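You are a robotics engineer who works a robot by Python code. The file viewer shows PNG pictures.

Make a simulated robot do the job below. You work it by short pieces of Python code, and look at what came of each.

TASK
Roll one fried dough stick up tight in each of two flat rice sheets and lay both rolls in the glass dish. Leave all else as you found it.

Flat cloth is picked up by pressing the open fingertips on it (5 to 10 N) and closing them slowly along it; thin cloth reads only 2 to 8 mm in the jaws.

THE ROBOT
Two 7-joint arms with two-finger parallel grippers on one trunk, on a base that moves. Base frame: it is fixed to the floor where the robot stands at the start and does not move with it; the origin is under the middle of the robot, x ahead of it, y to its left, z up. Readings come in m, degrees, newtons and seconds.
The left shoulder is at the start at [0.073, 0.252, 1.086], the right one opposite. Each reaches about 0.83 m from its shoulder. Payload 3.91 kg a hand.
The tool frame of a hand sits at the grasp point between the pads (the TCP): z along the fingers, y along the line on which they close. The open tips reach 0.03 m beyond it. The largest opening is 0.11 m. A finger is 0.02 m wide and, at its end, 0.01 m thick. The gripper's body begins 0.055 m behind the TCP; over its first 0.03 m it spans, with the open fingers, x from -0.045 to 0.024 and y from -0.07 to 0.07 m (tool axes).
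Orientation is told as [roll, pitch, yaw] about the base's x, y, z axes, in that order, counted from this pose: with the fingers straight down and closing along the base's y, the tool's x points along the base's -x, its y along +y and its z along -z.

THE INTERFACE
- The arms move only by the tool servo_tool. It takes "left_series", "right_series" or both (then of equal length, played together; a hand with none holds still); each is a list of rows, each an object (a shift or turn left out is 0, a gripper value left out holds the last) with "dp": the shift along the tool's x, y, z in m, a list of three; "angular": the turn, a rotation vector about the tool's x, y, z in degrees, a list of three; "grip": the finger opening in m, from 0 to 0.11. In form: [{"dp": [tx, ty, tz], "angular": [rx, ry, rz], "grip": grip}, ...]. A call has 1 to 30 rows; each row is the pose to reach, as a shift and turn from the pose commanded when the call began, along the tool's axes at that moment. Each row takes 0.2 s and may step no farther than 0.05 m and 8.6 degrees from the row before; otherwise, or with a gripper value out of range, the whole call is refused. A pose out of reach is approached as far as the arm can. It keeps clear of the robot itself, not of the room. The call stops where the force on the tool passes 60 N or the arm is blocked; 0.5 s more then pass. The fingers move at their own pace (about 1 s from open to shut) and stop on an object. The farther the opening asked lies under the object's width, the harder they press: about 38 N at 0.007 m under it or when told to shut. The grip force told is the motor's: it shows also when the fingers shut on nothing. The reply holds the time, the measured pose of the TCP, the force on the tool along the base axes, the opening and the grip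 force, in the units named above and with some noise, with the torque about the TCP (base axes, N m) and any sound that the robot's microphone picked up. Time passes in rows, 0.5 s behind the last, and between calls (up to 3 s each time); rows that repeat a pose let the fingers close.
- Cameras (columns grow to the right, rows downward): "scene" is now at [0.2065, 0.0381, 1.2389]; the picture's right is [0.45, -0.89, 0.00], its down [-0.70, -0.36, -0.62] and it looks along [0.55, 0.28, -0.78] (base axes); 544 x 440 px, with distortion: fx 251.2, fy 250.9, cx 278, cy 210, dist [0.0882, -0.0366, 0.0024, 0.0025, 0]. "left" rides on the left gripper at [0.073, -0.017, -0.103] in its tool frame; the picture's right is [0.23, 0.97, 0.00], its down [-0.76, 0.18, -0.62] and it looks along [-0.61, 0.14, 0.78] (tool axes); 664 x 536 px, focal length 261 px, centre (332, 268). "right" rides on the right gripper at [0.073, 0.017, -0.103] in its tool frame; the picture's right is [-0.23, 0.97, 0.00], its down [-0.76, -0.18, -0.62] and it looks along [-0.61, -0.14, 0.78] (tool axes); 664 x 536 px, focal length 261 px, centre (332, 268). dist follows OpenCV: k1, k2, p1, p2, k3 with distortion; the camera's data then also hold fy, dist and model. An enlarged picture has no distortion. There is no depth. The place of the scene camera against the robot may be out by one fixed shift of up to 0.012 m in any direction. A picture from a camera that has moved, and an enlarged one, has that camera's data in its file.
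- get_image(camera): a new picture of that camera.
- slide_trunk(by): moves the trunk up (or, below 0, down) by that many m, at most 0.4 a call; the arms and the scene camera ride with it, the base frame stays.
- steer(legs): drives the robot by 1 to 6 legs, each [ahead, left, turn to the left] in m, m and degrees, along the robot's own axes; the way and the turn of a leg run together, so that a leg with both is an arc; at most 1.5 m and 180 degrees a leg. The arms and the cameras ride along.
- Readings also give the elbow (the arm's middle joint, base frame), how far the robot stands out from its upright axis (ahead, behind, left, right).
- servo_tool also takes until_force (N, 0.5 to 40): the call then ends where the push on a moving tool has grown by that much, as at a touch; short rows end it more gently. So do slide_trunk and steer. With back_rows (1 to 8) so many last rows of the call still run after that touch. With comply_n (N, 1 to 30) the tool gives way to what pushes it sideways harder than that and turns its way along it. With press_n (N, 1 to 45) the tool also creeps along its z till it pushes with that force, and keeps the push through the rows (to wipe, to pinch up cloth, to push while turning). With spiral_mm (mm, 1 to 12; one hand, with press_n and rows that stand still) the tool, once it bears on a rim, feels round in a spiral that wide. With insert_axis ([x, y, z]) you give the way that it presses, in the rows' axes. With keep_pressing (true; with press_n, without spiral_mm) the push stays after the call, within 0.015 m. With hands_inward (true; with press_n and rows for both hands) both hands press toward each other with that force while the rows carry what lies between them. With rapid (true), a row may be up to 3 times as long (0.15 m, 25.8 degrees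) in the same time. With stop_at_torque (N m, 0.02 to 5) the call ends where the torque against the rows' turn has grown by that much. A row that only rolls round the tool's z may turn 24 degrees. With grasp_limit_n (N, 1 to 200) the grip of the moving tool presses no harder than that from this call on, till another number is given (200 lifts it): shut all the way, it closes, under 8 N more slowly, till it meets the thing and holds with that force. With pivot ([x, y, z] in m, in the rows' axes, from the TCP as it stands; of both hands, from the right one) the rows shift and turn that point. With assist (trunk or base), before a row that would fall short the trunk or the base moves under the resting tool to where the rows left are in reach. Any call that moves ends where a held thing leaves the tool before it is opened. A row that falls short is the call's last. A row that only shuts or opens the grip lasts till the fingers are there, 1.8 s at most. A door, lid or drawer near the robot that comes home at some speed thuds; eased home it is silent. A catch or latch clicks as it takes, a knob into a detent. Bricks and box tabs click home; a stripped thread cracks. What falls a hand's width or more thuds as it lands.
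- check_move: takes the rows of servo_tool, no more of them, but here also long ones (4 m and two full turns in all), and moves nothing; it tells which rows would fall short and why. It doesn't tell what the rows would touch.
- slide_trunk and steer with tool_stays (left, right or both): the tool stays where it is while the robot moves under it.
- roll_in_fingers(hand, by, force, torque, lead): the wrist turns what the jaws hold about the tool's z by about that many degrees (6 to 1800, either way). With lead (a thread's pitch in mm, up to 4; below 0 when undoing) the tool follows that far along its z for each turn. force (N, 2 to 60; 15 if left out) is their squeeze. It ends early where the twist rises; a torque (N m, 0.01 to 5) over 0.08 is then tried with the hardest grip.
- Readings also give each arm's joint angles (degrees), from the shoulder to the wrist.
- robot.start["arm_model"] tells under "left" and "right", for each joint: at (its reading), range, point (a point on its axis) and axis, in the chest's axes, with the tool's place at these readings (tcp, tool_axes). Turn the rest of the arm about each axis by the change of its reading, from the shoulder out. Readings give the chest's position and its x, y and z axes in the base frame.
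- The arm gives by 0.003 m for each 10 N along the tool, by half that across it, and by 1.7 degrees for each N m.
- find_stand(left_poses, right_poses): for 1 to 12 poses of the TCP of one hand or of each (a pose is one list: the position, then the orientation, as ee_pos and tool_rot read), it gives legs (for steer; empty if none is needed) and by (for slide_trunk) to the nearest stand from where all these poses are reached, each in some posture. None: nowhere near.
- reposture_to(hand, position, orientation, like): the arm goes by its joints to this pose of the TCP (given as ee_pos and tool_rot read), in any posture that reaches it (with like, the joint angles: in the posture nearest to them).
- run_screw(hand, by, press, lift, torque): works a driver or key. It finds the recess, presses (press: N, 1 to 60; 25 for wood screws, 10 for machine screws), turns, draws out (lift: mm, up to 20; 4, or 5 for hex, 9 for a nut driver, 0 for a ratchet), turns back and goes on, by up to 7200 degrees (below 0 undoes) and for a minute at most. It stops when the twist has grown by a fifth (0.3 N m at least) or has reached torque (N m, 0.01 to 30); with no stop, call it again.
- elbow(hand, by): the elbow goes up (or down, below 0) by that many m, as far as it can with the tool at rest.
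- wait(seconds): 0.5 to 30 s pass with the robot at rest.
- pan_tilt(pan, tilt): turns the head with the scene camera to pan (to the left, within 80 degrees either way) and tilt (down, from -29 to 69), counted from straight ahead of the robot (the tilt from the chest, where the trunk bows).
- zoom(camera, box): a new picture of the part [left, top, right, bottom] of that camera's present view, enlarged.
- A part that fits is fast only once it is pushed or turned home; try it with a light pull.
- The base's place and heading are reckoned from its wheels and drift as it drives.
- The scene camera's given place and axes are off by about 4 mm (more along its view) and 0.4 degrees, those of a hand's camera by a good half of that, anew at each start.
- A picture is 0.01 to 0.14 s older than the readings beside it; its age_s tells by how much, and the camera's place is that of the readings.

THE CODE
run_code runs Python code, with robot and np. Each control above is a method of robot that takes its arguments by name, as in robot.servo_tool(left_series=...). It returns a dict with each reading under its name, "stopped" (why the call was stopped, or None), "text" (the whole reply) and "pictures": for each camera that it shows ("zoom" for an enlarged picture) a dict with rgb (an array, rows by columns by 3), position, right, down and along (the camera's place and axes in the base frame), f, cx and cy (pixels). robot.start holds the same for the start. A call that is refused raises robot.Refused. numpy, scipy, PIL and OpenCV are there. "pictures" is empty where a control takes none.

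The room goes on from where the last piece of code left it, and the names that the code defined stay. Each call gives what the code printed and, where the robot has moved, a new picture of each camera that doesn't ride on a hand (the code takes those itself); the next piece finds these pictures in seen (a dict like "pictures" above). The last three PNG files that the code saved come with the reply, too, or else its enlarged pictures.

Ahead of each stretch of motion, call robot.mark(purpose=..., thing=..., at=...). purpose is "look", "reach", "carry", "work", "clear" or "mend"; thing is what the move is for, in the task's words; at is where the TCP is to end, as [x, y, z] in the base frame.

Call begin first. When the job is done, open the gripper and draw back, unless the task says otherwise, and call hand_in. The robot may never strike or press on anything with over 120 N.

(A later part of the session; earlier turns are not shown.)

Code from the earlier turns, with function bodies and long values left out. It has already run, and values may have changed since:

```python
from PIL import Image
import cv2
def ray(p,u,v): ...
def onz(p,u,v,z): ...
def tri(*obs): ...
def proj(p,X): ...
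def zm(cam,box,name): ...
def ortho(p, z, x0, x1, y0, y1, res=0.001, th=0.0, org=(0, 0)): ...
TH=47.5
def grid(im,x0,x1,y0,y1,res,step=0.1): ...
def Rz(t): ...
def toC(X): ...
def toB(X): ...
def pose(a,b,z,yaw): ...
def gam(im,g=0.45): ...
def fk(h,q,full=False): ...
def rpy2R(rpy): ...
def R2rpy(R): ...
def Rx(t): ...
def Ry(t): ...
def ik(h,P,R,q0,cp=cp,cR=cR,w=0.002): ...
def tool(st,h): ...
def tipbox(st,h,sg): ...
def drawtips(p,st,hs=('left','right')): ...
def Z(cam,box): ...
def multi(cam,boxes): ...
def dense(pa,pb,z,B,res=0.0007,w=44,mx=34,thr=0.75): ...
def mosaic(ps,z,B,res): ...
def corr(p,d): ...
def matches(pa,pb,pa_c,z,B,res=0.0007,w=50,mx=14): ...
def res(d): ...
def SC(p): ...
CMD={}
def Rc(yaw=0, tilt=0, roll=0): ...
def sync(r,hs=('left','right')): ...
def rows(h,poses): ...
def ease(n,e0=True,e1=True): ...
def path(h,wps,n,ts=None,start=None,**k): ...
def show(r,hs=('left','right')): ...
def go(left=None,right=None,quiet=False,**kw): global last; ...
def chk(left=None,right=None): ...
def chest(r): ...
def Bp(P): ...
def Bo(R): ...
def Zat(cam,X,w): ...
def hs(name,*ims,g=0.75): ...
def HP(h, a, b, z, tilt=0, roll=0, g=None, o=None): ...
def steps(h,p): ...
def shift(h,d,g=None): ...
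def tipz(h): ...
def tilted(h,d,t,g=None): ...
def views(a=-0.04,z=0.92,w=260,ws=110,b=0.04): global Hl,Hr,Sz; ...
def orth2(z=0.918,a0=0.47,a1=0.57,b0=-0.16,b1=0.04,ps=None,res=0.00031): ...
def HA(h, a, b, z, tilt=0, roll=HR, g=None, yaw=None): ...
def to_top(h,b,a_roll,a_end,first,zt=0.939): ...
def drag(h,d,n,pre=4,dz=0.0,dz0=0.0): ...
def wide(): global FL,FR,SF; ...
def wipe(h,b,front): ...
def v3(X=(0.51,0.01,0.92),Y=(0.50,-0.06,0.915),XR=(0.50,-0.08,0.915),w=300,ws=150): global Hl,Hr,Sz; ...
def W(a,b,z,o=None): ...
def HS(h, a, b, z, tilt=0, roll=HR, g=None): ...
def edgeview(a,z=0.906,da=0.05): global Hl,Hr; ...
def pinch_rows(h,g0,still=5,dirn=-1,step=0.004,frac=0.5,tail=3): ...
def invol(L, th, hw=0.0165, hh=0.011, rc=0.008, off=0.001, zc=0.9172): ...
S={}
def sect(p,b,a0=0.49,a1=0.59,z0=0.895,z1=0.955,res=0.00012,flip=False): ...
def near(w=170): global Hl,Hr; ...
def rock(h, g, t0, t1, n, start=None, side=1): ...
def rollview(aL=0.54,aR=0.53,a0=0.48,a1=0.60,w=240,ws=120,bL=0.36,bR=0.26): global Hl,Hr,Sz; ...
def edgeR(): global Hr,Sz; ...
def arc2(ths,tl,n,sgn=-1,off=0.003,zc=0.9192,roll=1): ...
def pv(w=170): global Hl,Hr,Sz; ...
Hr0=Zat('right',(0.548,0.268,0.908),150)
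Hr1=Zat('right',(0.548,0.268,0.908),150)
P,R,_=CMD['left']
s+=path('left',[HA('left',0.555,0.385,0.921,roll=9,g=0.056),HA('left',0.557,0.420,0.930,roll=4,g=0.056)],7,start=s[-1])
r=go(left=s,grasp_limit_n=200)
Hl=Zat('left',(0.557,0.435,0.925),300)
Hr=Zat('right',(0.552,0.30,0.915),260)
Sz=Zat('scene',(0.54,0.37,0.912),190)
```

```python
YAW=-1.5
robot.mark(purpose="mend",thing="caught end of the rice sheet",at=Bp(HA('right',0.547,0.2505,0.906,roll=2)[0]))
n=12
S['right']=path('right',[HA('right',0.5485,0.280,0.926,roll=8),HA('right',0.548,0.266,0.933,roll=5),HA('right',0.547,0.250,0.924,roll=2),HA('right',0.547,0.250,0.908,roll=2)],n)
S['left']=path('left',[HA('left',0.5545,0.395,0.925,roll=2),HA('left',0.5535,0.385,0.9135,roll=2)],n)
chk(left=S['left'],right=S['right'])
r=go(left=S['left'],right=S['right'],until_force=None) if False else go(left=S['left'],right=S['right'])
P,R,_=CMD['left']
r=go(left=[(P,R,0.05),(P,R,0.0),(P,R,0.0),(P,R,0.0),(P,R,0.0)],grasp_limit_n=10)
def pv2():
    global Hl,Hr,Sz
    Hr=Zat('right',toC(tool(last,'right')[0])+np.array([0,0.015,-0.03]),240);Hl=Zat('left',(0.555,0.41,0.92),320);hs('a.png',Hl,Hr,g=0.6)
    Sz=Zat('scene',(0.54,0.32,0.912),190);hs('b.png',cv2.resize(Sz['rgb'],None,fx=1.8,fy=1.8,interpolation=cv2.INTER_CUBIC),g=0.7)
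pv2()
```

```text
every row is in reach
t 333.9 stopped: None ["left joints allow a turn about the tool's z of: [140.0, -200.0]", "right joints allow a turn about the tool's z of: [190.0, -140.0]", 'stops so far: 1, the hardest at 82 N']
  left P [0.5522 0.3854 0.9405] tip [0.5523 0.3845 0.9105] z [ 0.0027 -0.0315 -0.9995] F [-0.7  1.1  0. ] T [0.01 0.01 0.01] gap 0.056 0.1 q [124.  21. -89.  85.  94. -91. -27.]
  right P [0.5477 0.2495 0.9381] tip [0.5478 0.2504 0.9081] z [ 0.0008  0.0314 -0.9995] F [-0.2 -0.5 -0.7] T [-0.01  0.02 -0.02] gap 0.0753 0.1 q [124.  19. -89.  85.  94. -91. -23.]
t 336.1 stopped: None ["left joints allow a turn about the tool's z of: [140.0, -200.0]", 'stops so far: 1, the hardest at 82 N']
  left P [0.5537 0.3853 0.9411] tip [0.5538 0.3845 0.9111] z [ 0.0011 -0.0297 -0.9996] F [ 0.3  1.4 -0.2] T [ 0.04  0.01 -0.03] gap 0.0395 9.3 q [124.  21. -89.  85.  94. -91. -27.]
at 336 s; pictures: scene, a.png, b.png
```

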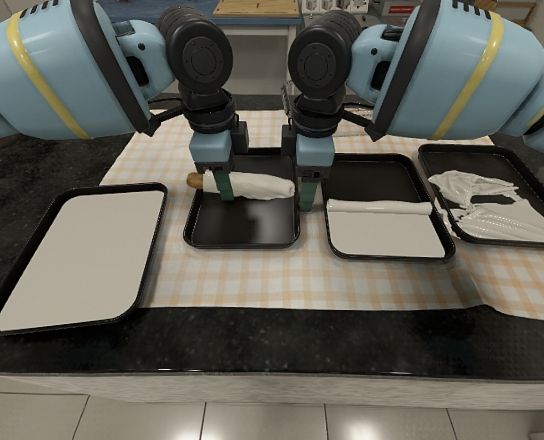

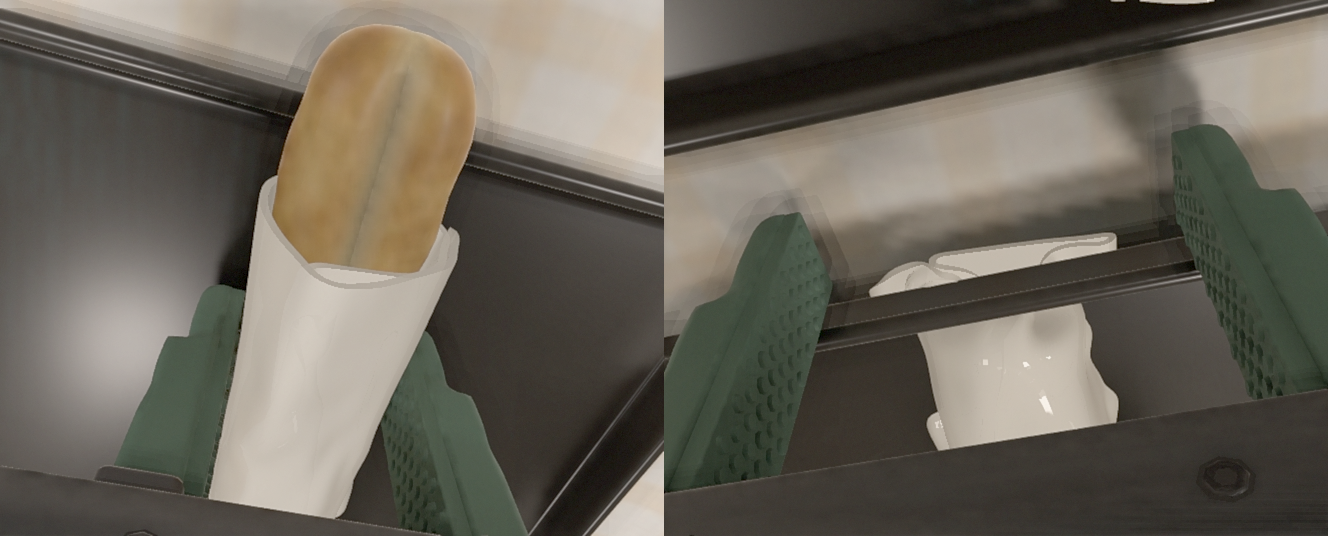

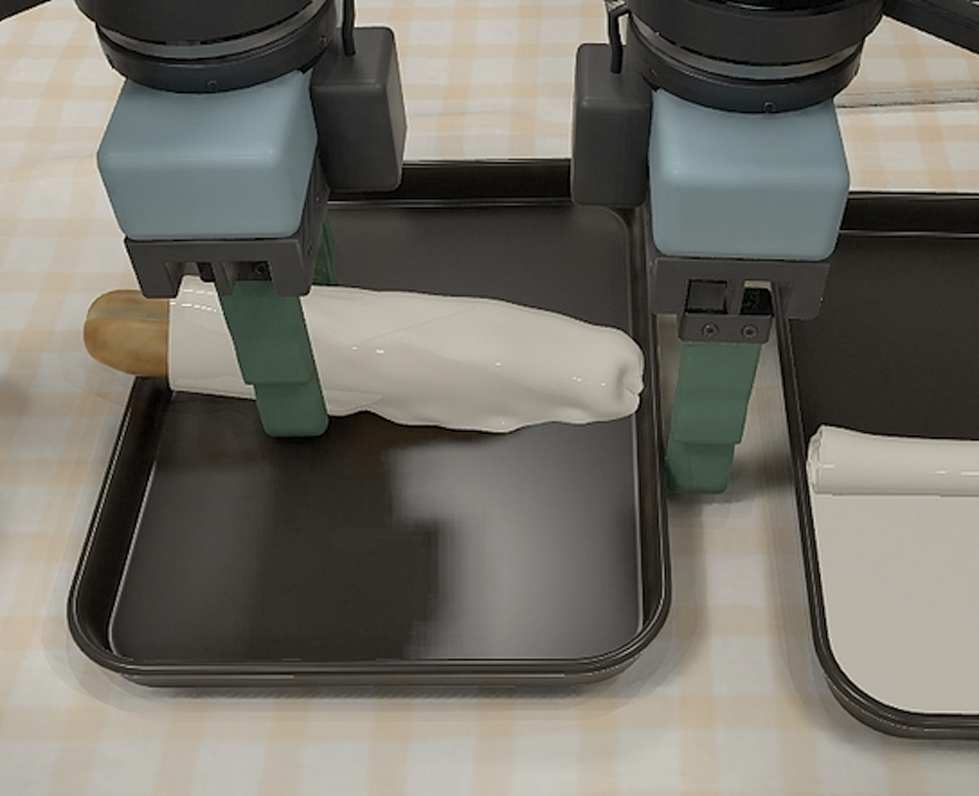

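```python
robot.mark(purpose="mend",thing="caught end of the rice sheet",at=Bp(HA('left',0.553,0.368,0.913,roll=2)[0]))
s=path('left',[HA('left',0.553,0.368,0.9135,roll=2)],7)
r=go(left=s+[s[-1]]*2,until_force=8);show(r,('right',))
pv2()
```

```text
t 338.1 stopped: None ["left joints allow a turn about the tool's z of: [140.0, -200.0]", 'stops so far: 1, the hardest at 82 N']
  left P [0.553  0.3693 0.9435] tip [0.553  0.3685 0.9135] z [ 0.0011 -0.028  -0.9996] F [0.7 2.  0.1] T [0.04 0.03 0.01] gap 0.0394 9.2 q [124.  19. -88.  84.  94. -92. -26.]
t 338.1 stopped: None ["left joints allow a turn about the tool's z of: [140.0, -200.0]", 'stops so far: 1, the hardest at 82 N']
  right P [0.5477 0.2489 0.9383] tip [0.5477 0.2499 0.9083] z [ 0.0008  0.0314 -0.9995] F [-1.  -1.9 -0.2] T [-0.04 -0.01  0.01] gap 0.0753 0.0 q [124.  19. -89.  85.  94. -91. -23.]
at 338 s; pictures: scene, a.png, b.png
```

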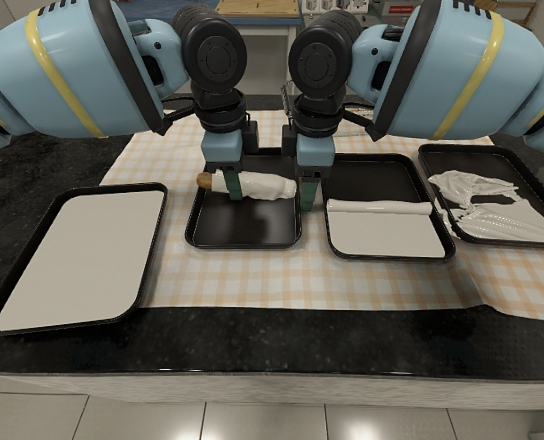

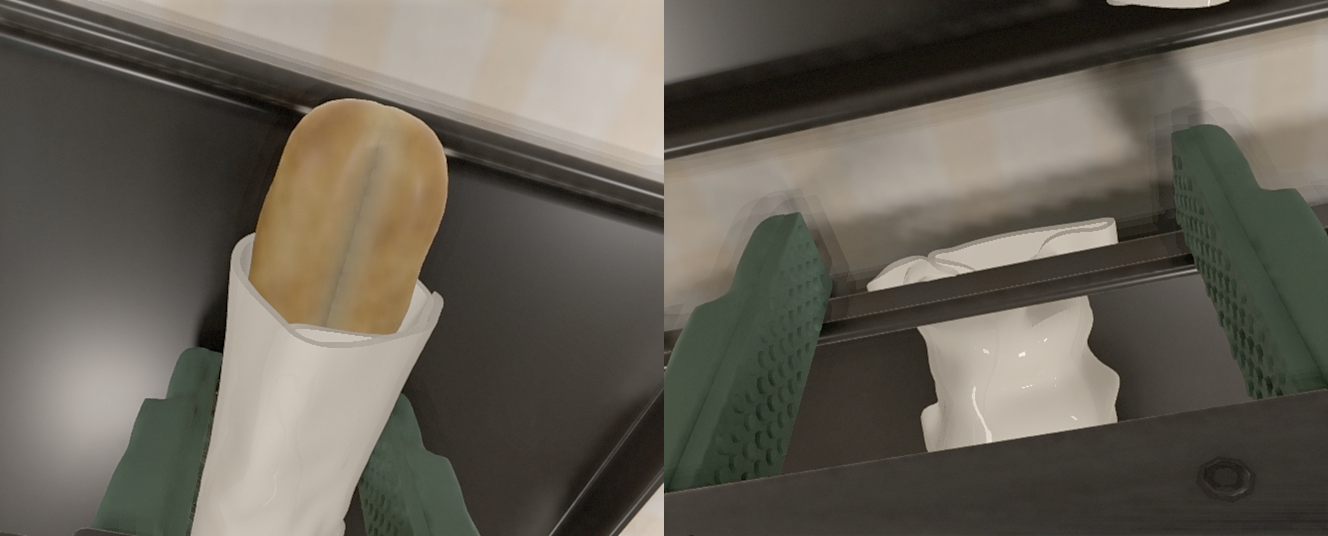

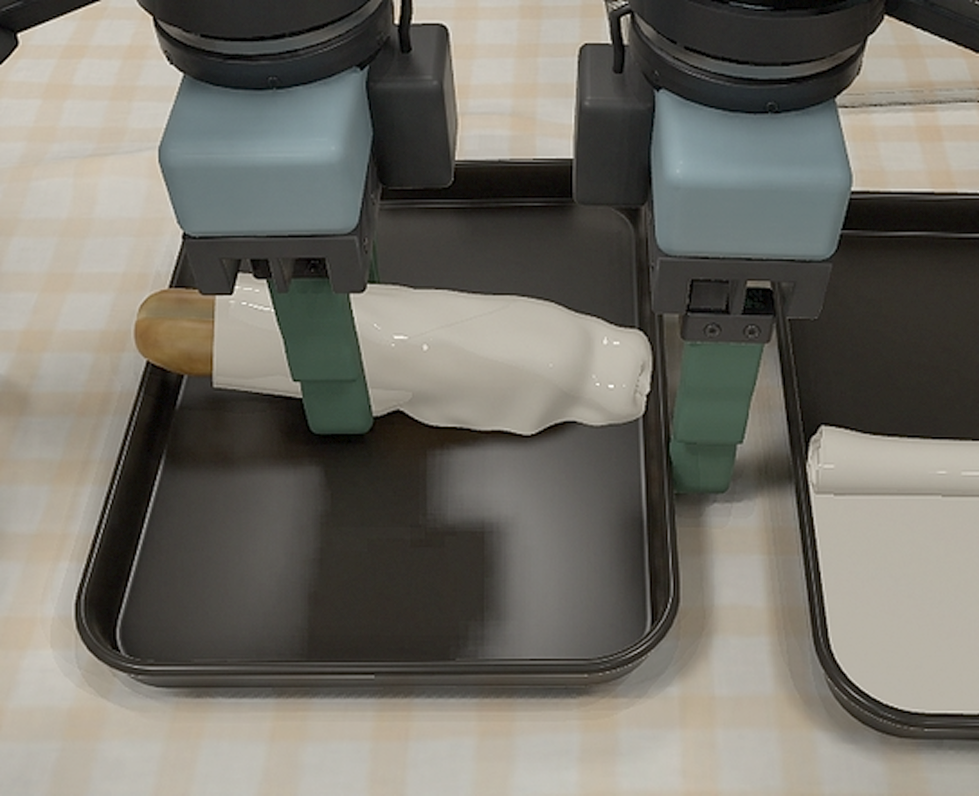

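```python
robot.mark(purpose="mend",thing="caught end of the rice sheet",at=Bp(HA('right',0.547,0.264,0.908,roll=2)[0]))
S['left']=path('left',[HA('left',0.553,0.380,0.9135,roll=2)],7)
S['right']=path('right',[HA('right',0.5475,0.264,0.908,roll=2)],7)
r=go(left=S['left']+[S['left'][-1]]*2,right=S['right']+[S['right'][-1]]*2,until_force=8)
pv2()
```

```text
t 340.3 stopped: None ["left joints allow a turn about the tool's z of: [140.0, -200.0]", "right joints allow a turn about the tool's z of: [190.0, -150.0]", 'stops so far: 1, the hardest at 82 N']
  left P [0.5523 0.3824 0.9406] tip [0.5524 0.3815 0.9106] z [ 0.0011 -0.0297 -0.9996] F [0.6 1.3 0.7] T [ 0.06  0.02 -0.01] gap 0.0394 9.2 q [124.  21. -88.  85.  94. -92. -27.]
  right P [0.5479 0.2625 0.9376] tip [0.5479 0.2635 0.9076] z [ 0.0008  0.0314 -0.9995] F [-0.5 -2.1  0.2] T [-0.09 -0.01 -0.01] gap 0.0753 0.1 q [124.  17. -89.  83.  94. -91. -23.]
at 340 s; pictures: scene, a.png, b.png
```

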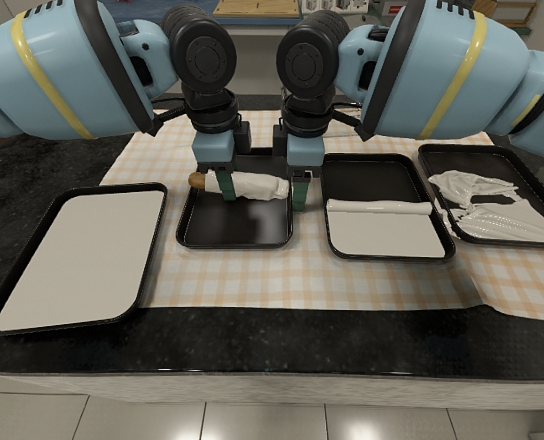

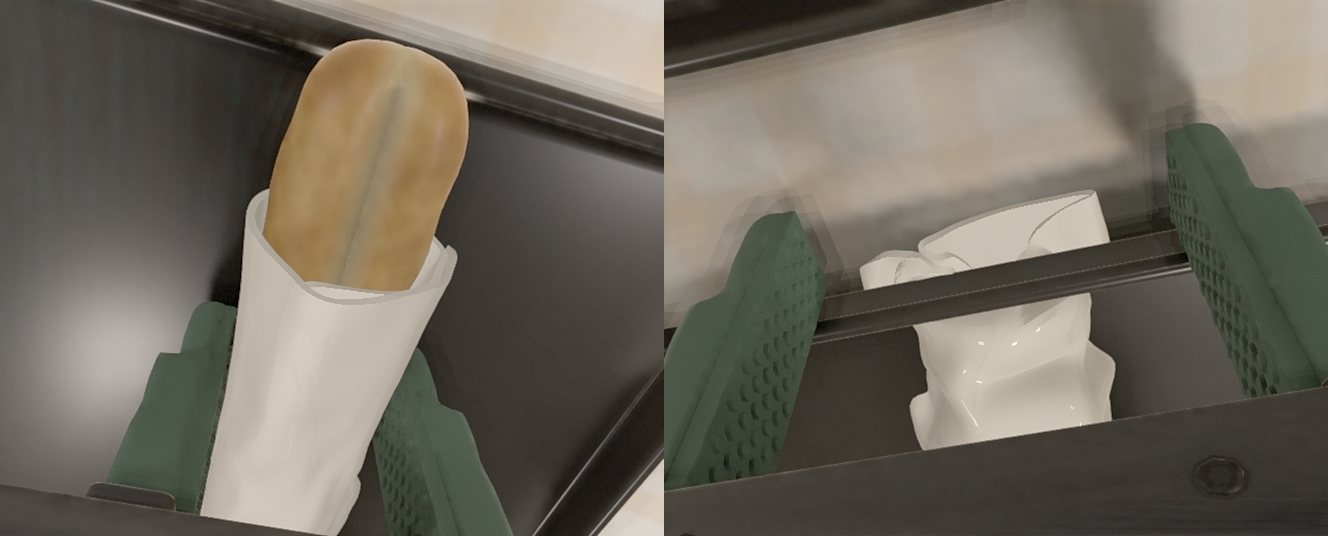

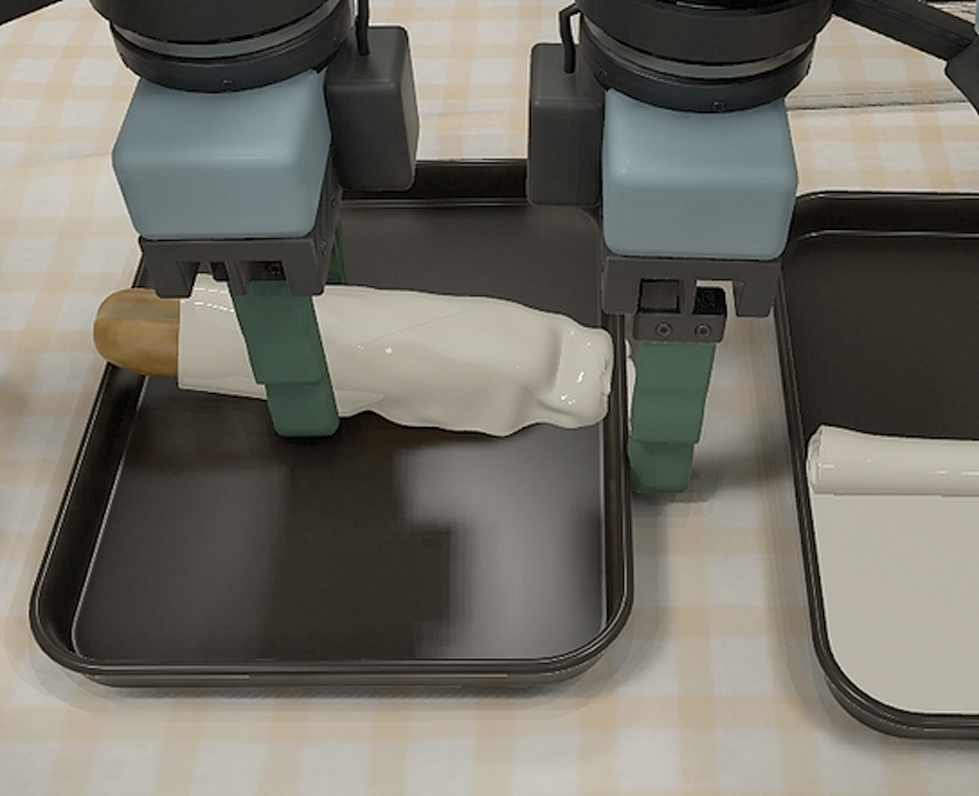

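```python
robot.mark(purpose="mend",thing="caught end of the rice sheet",at=Bp(HA('right',0.548,0.2645,0.9045,roll=2)[0]))
s=path('right',[HA('right',0.5485,0.2645,0.9052,roll=2)],3)
r=go(right=[(P,R,0.066) for P,R,g in s],until_force=4)
P,R,_=CMD['right']
r=go(right=[(P,R,g) for g in (0.058,0.050,0.042,0.034,0.026,0.018,0.010,0.0,0.0,0.0)],grasp_limit_n=15)
pv2()
```

```text
t 341.5 stopped: None ["right joints allow a turn about the tool's z of: [190.0, -150.0]", 'stops so far: 1, the hardest at 82 N']
  right P [0.5491 0.262  0.9358] tip [0.5492 0.263  0.9058] z [ 0.0008  0.0314 -0.9995] F [ 0.4 -1.1  0.7] T [-0.   -0.06  0.  ] gap 0.0653 0.2 q [124.  17. -89.  83.  94. -91. -23.]
t 346.0 stopped: None ["right joints allow a turn about the tool's z of: [190.0, -150.0]", 'stops so far: 1, the hardest at 82 N']
  right P [0.5491 0.2622 0.9356] tip [0.5492 0.2631 0.9056] z [ 0.0008  0.0297 -0.9996] F [-0.   0.6  0.2] T [-0.01 -0.02 -0.02] gap 0.0001 22.8 q [124.  17. -89.  83.  94. -91. -23.]
at 346 s; pictures: scene, a.png, b.png
```

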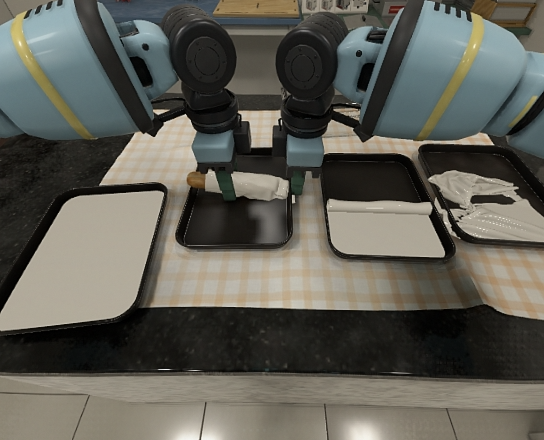

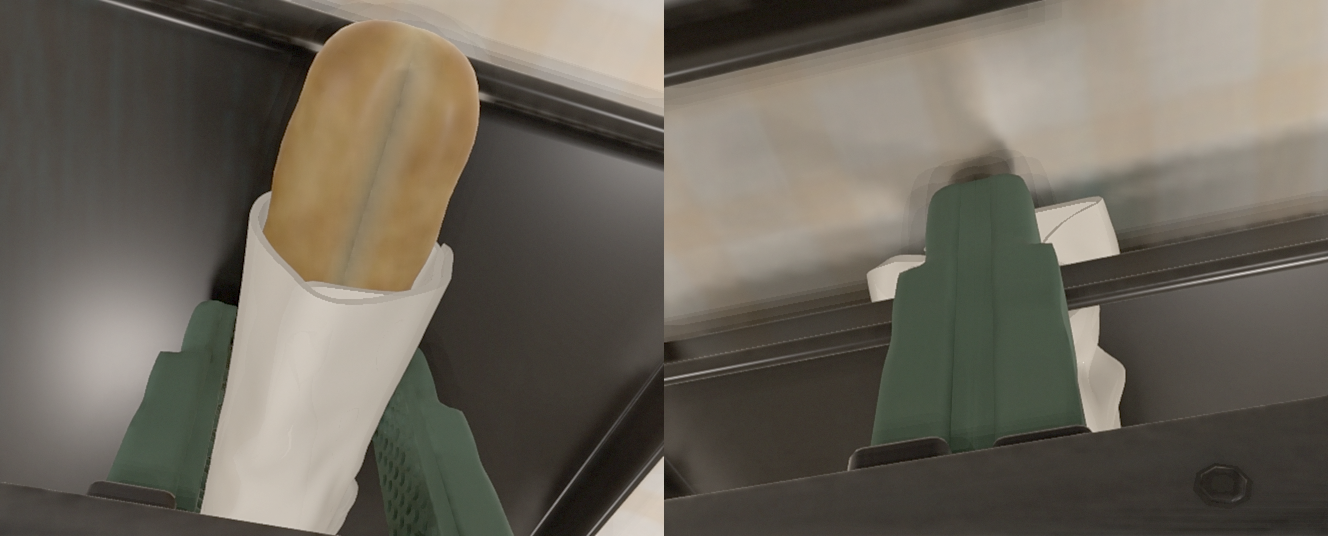

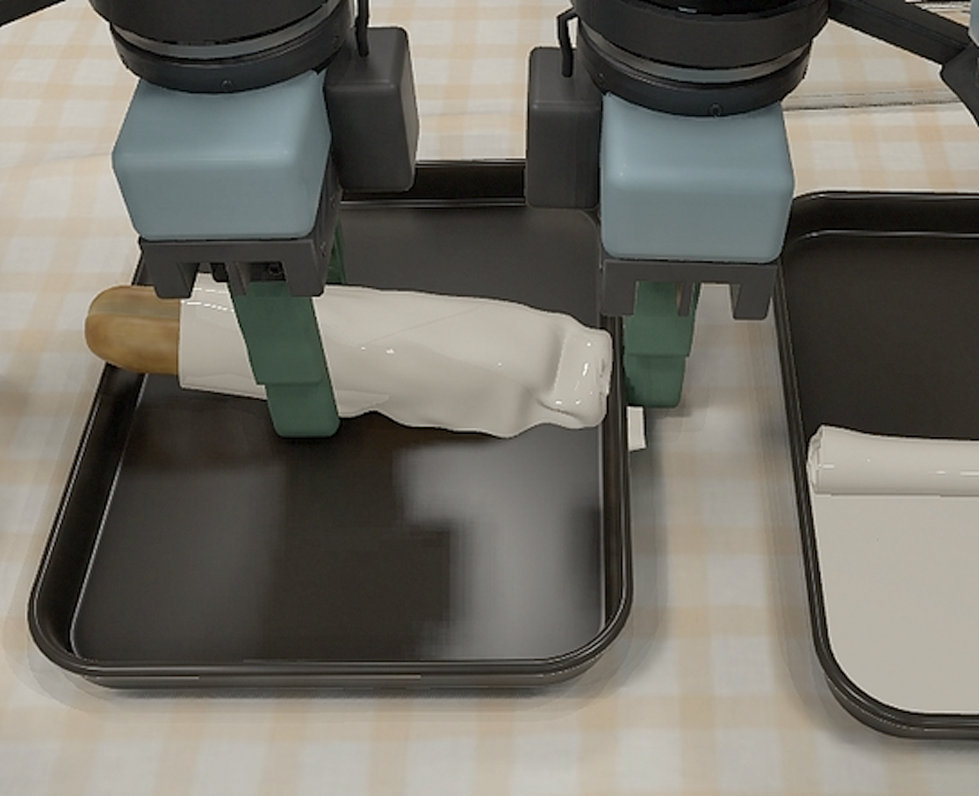

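```python
sync(last,('right',));sync(last,('left',))
robot.mark(purpose="mend",thing="caught end of the rice sheet",at=Bp(HA('right',0.549,0.262,0.909,roll=2)[0]))
n=8
s=path('right',[HA('right',0.549,0.262,0.9095,roll=2)],3);s+=[s[-1]]*(n-3)
S['right']=[(P,R,0.004 if i<2 else 0.072) for i,(P,R,g) in enumerate(s)]
S['left']=[CMD['left'][:2]+(None,)]*2+path('left',[HA('left',0.553,0.378,0.9235,roll=-2)],n-2)
chk(left=S['left'],right=S['right'])
r=go(left=S['left'],right=S['right'])
pv2()
```

```text
every row is in reach
t 347.8 stopped: None ["left joints allow a turn about the tool's z of: [140.0, -140.0]", "right joints allow a turn about the tool's z of: [190.0, -150.0]", 'stops so far: 1, the hardest at 82 N']
  left P [0.5541 0.3747 0.9539] tip [0.5542 0.3757 0.9239] z [ 0.0008  0.0314 -0.9995] F [ 0.5  0.8 -1.9] T [ 0.04  0.01 -0.01] gap 0.0394 9.6 q [126.  18. -89.  82.  94. -95. -26.]
  right P [0.5493 0.263  0.9389] tip [0.5493 0.2641 0.9089] z [ 0.0009  0.0366 -0.9993] F [-0.6 -1.4 -0.6] T [-0.   -0.01  0.01] gap 0.0722 0.1 q [124.  17. -88.  83.  94. -91. -23.]
at 348 s; pictures: scene, a.png, b.png
```

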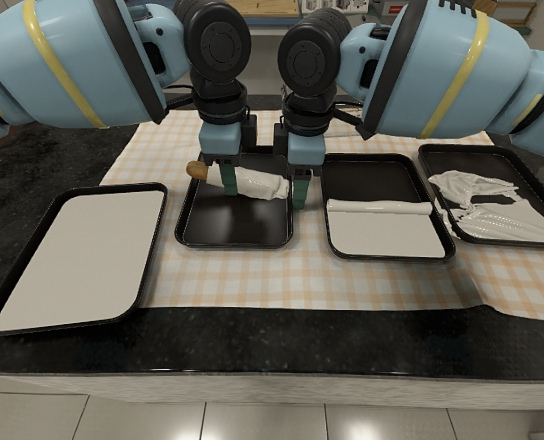

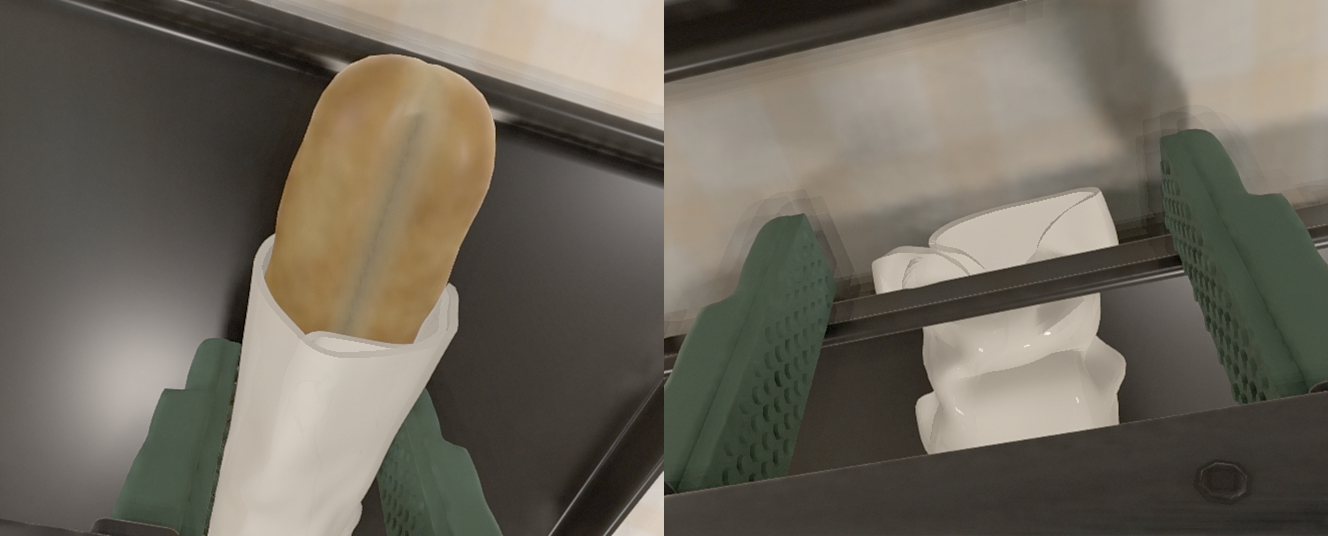

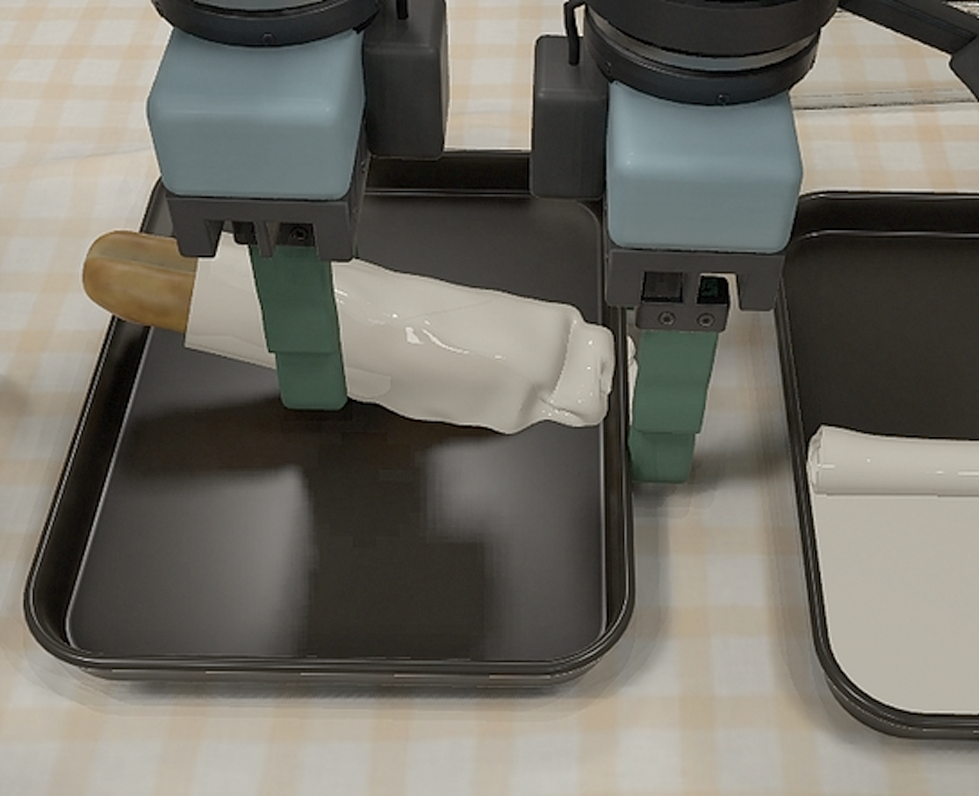

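```python
robot.mark(purpose="mend",thing="tray of the rice sheet",at=Bp(HA('left',0.427,0.36,0.93,tilt=-12,roll=1)[0]))
s=path('left',[HA('left',0.553,0.380,0.9135,roll=2)],5)
P,R,_=s[-1];s+=[(P,R,0.048),(P,R,0.058)]
s2=path('left',[HA('left',0.550,0.380,0.945,roll=2,g=0.058),HA('left',0.50,0.373,0.958,tilt=-4,roll=2,g=0.058),HA('left',0.435,0.362,0.944,tilt=-11,roll=1,g=0.058),HA('left',0.425,0.36,0.930,tilt=-12,roll=1,g=0.058)],14,start=s[-1])
s+=[(P,R,0.058 if i<6 else 0.02) for i,(P,R,g) in enumerate(s2)]
chk(left=s)
r=go(left=s,grasp_limit_n=200)
Hl=Zat('left',(0.44,0.36,0.915),240);Hr=Zat('right',(0.549,0.28,0.91),240);hs('a.png',Hl,Hr,g=0.55)
Sz=Zat('scene',(0.50,0.36,0.912),220);hs('b.png',cv2.resize(Sz['rgb'],None,fx=1.8,fy=1.8,interpolation=cv2.INTER_CUBIC),g=0.7)
B=(0.39,0.47,0.32,0.42);Image.fromarray(np.hstack([grid(gam(ortho(p,0.919,*B,0.00015,TH),0.45),*B,0.00015,0.01) for p in (Hl,Sz)])).save('o.png');print(toC(Hl['position']))
```

```text
every row is in reach
t 352.8 stopped: None ["left joints allow a turn about the tool's z of: [170.0, -170.0]", 'stops so far: 1, the hardest at 82 N']
  left P [0.4196 0.3599 0.9612] tip [0.4258 0.3591 0.9319] z [ 0.2089 -0.0267 -0.9776] F [-0.2  1.  -0.3] T [-0.03  0.02 -0.02] gap 0.0199 0.0 q [128.  25. -88. 120.  87. -91.   4.]
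[0.3841 0.4361 1.0576]
at 353 s; pictures: scene, a.png, b.png, o.png
```

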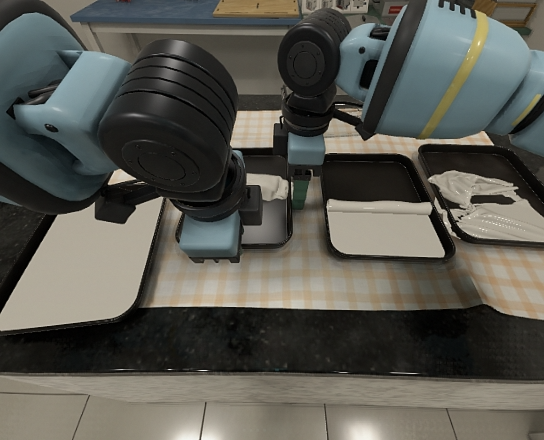

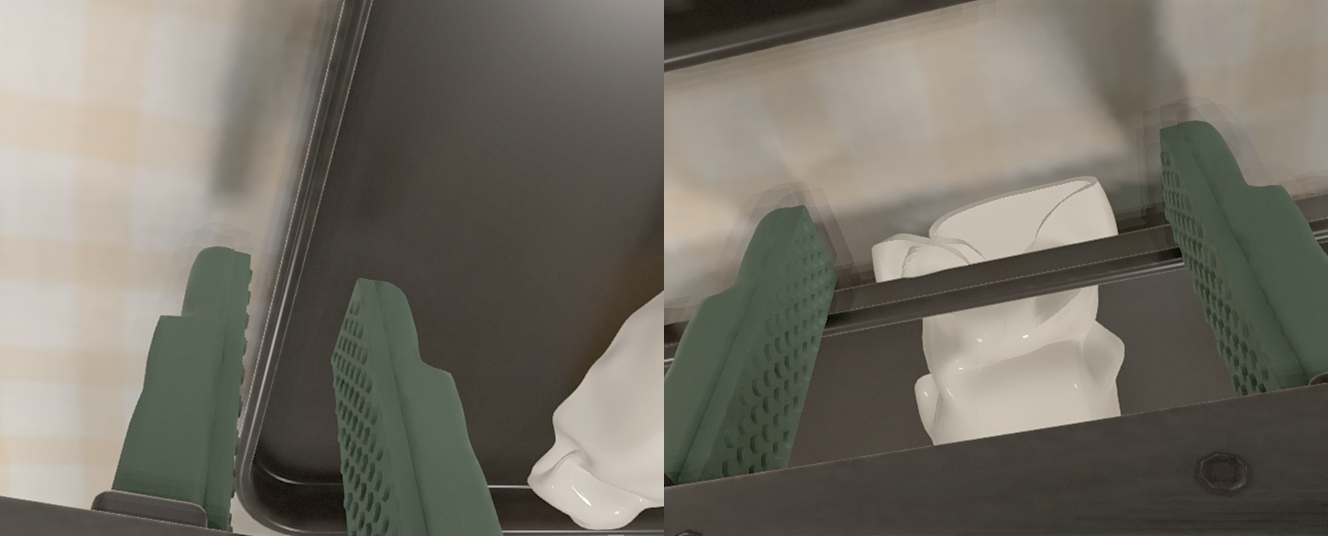

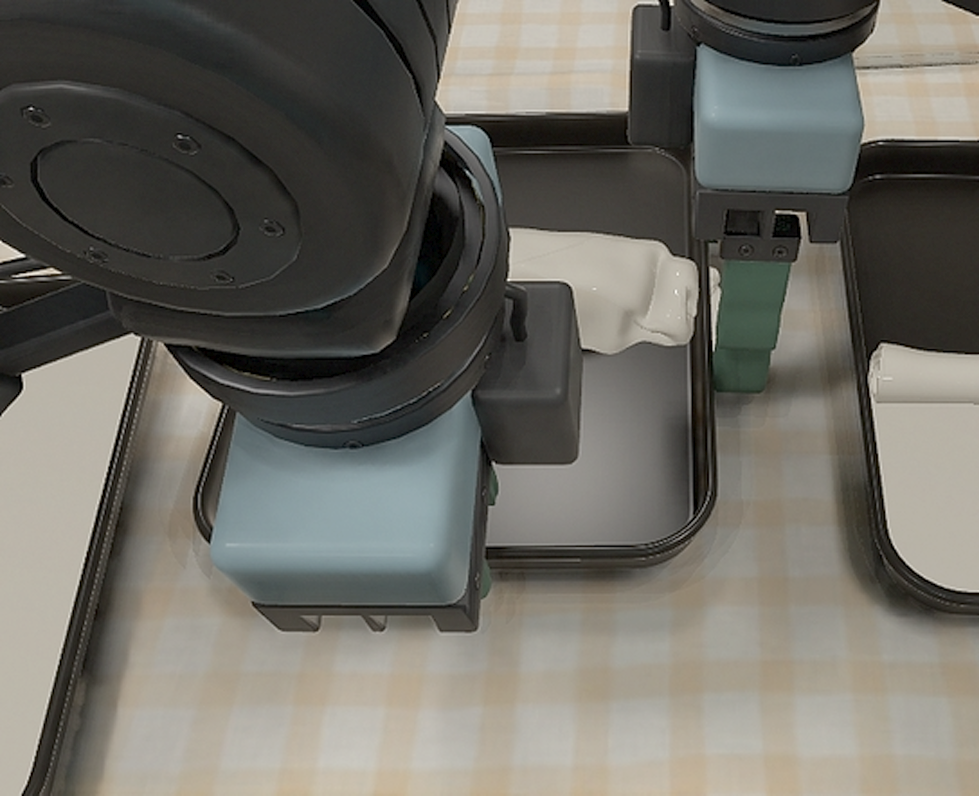

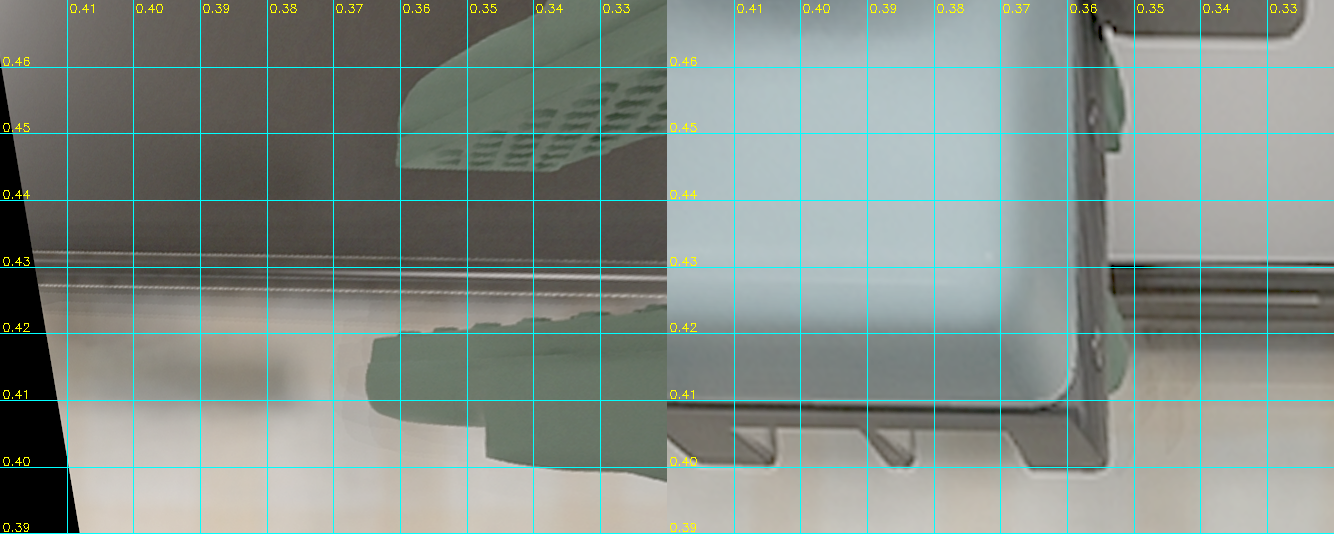

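```python
robot.mark(purpose="mend",thing="tray of the rice sheet",at=Bp(HA('left',0.4295,0.36,0.911,tilt=-12,roll=1)[0]))
s=path('left',[HA('left',0.4295,0.36,0.9115,tilt=-12,roll=1)],6)
r=go(left=[(P,R,0.017) for P,R,g in s],until_force=5)
if not r['stopped']:
    P,R,_=CMD['left']
    r=go(left=[(P,R,0.011),(P,R,0.0),(P,R,0.0),(P,R,0.0)],grasp_limit_n=25)
    S['left']=path('left',[HA('left',0.4315,0.3605,0.9335,tilt=-7,roll=1)],8)
    S['right']=path('right',[HA('right',0.5495,0.2635,0.9075,roll=2)],8)
    r=go(left=S['left']+[S['left'][-1]]*2,right=S['right']+[S['right'][-1]]*2,until_force=12)
def pv3(w=240):
    global Hl,Hr,Sz
    Hr=Zat('right',toC(tool(last,'right')[0])+np.array([0,0.02,-0.03]),w);Hl=Zat('left',(0.53,0.36,0.92),420);hs('a.png',Hl,Hr,g=0.6)
    Sz=Zat('scene',(0.54,0.28,0.915),130);hs('b.png',cv2.resize(Sz['rgb'],None,fx=1.8,fy=1.8,interpolation=cv2.INTER_CUBIC),g=0.7)
pv3()
```

```text
t 354.3 stopped: None ["left joints allow a turn about the tool's z of: [170.0, -170.0]", 'stops so far: 1, the hardest at 82 N']
  left P [0.4235 0.3586 0.9432] tip [0.4297 0.3579 0.9139] z [ 0.2073 -0.0249 -0.978 ] F [1.1 0.2 0.1] T [0.01 0.01 0.04] gap 0.0173 0.1 q [127.  25. -89. 120.  84. -90.   4.]
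t 355.9 stopped: None ["left joints allow a turn about the tool's z of: [170.0, -170.0]", 'stops so far: 1, the hardest at 82 N']
  left P [0.4232 0.3588 0.9429] tip [0.4293 0.358  0.9135] z [ 0.2038 -0.0262 -0.9787] F [ 0.2  0.1 -0.7] T [-0.02  0.06  0.05] gap 0.0038 23.7 q [126.  25. -89. 120.  85. -90.   4.]
t 358.1 stopped: None ["left joints allow a turn about the tool's z of: [170.0, -170.0]", "right joints allow a turn about the tool's z of: [190.0, -140.0]", 'stops so far: 1, the hardest at 82 N']
  left P [0.4272 0.3601 0.9636] tip [0.4309 0.3593 0.9339] z [ 0.1263 -0.0263 -0.9916] F [ 0.5  0.2 -1.4] T [ 0.05  0.1  -0.01] gap 0.0038 23.4 q [128.  25. -86. 116.  91. -92.   0.]
  right P [0.5507 0.2631 0.9374] tip [0.5508 0.2643 0.9074] z [ 0.0009  0.0384 -0.9993] F [0.5 0.2 1.1] T [0.01 0.01 0.02] gap 0.0721 0.0 q [123.  17. -88.  83.  94. -91. -23.]
at 358 s; pictures: scene, a.png, b.png
```

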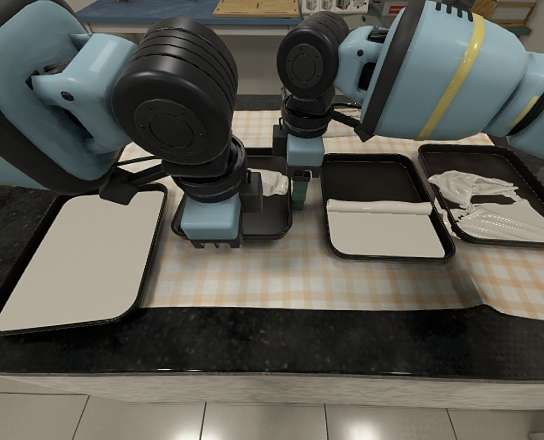

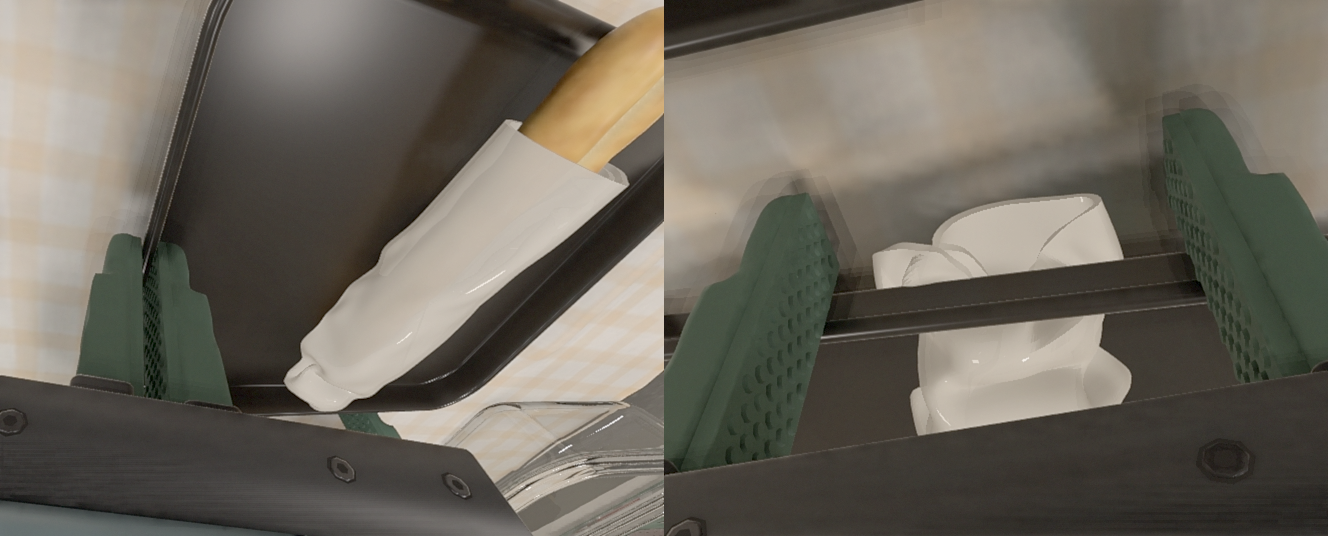

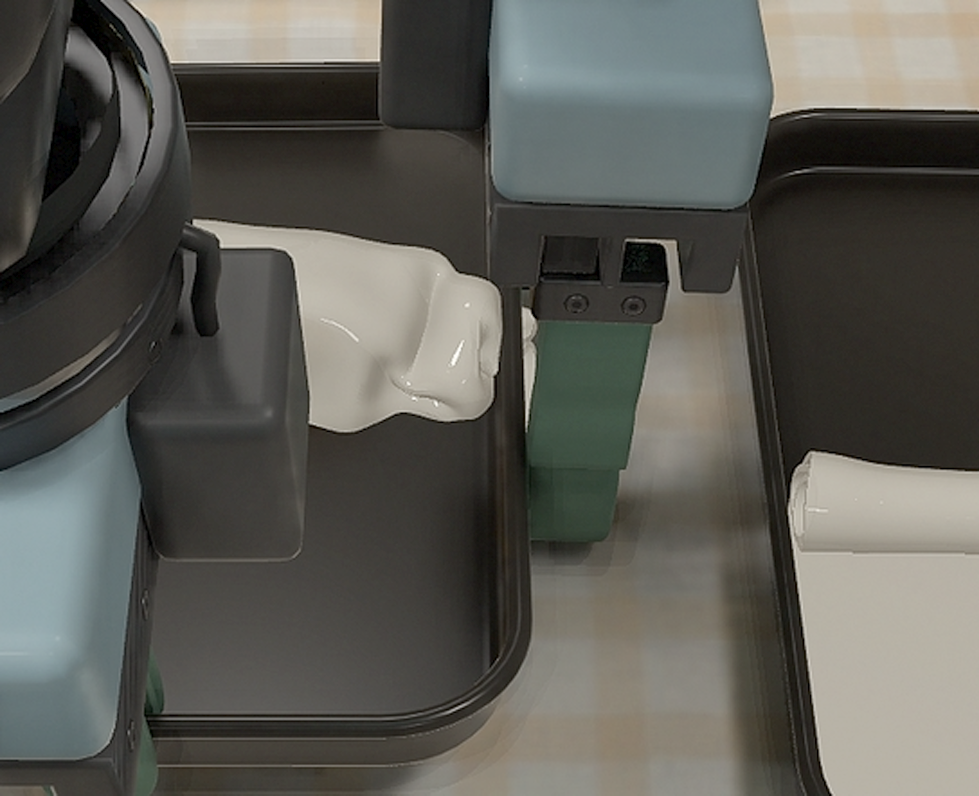

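```python
robot.mark(purpose="mend",thing="caught end of the rice sheet",at=Bp(HA('right',0.551,0.2675,0.908,roll=6)[0]))
S['left']=path('left',[HA('left',0.4325,0.3605,0.9415,tilt=-5,roll=1)],4)
S['right']=path('right',[HA('right',0.551,0.2675,0.908,roll=6)],4)
r=go(left=S['left'],right=S['right'],until_force=8,quiet=True)
P,R,_=CMD['right']
r=go(right=[(P,R,g) for g in (0.058,0.046,0.034,0.022,0.012,0.0,0.0,0.0)],grasp_limit_n=15);show(r,('left',))
pv3()
```

```text
t 363.9 stopped: None ["right joints allow a turn about the tool's z of: [220.0, -140.0]", 'stops so far: 1, the hardest at 82 N']
  right P [0.551  0.2636 0.9383] tip [0.551  0.2668 0.9085] z [ 0.0012  0.1063 -0.9943] F [-0.4 -1.8 -0.1] T [-0.06  0.02  0.06] gap 0.001 23.6 q [122.  18. -87.  84.  94. -89. -24.]
t 363.9 stopped: None ["right joints allow a turn about the tool's z of: [220.0, -140.0]", 'stops so far: 1, the hardest at 82 N']
  left P [0.43   0.3599 0.9722] tip [0.4327 0.3591 0.9423] z [ 0.0882 -0.0251 -0.9958] F [ 1.3  2.3 -1.4] T [0.09 0.07 0.28] gap 0.0039 24.4 q [128.  24. -86. 114.  94. -93.  -2.]
at 364 s; pictures: scene, a.png, b.png
```

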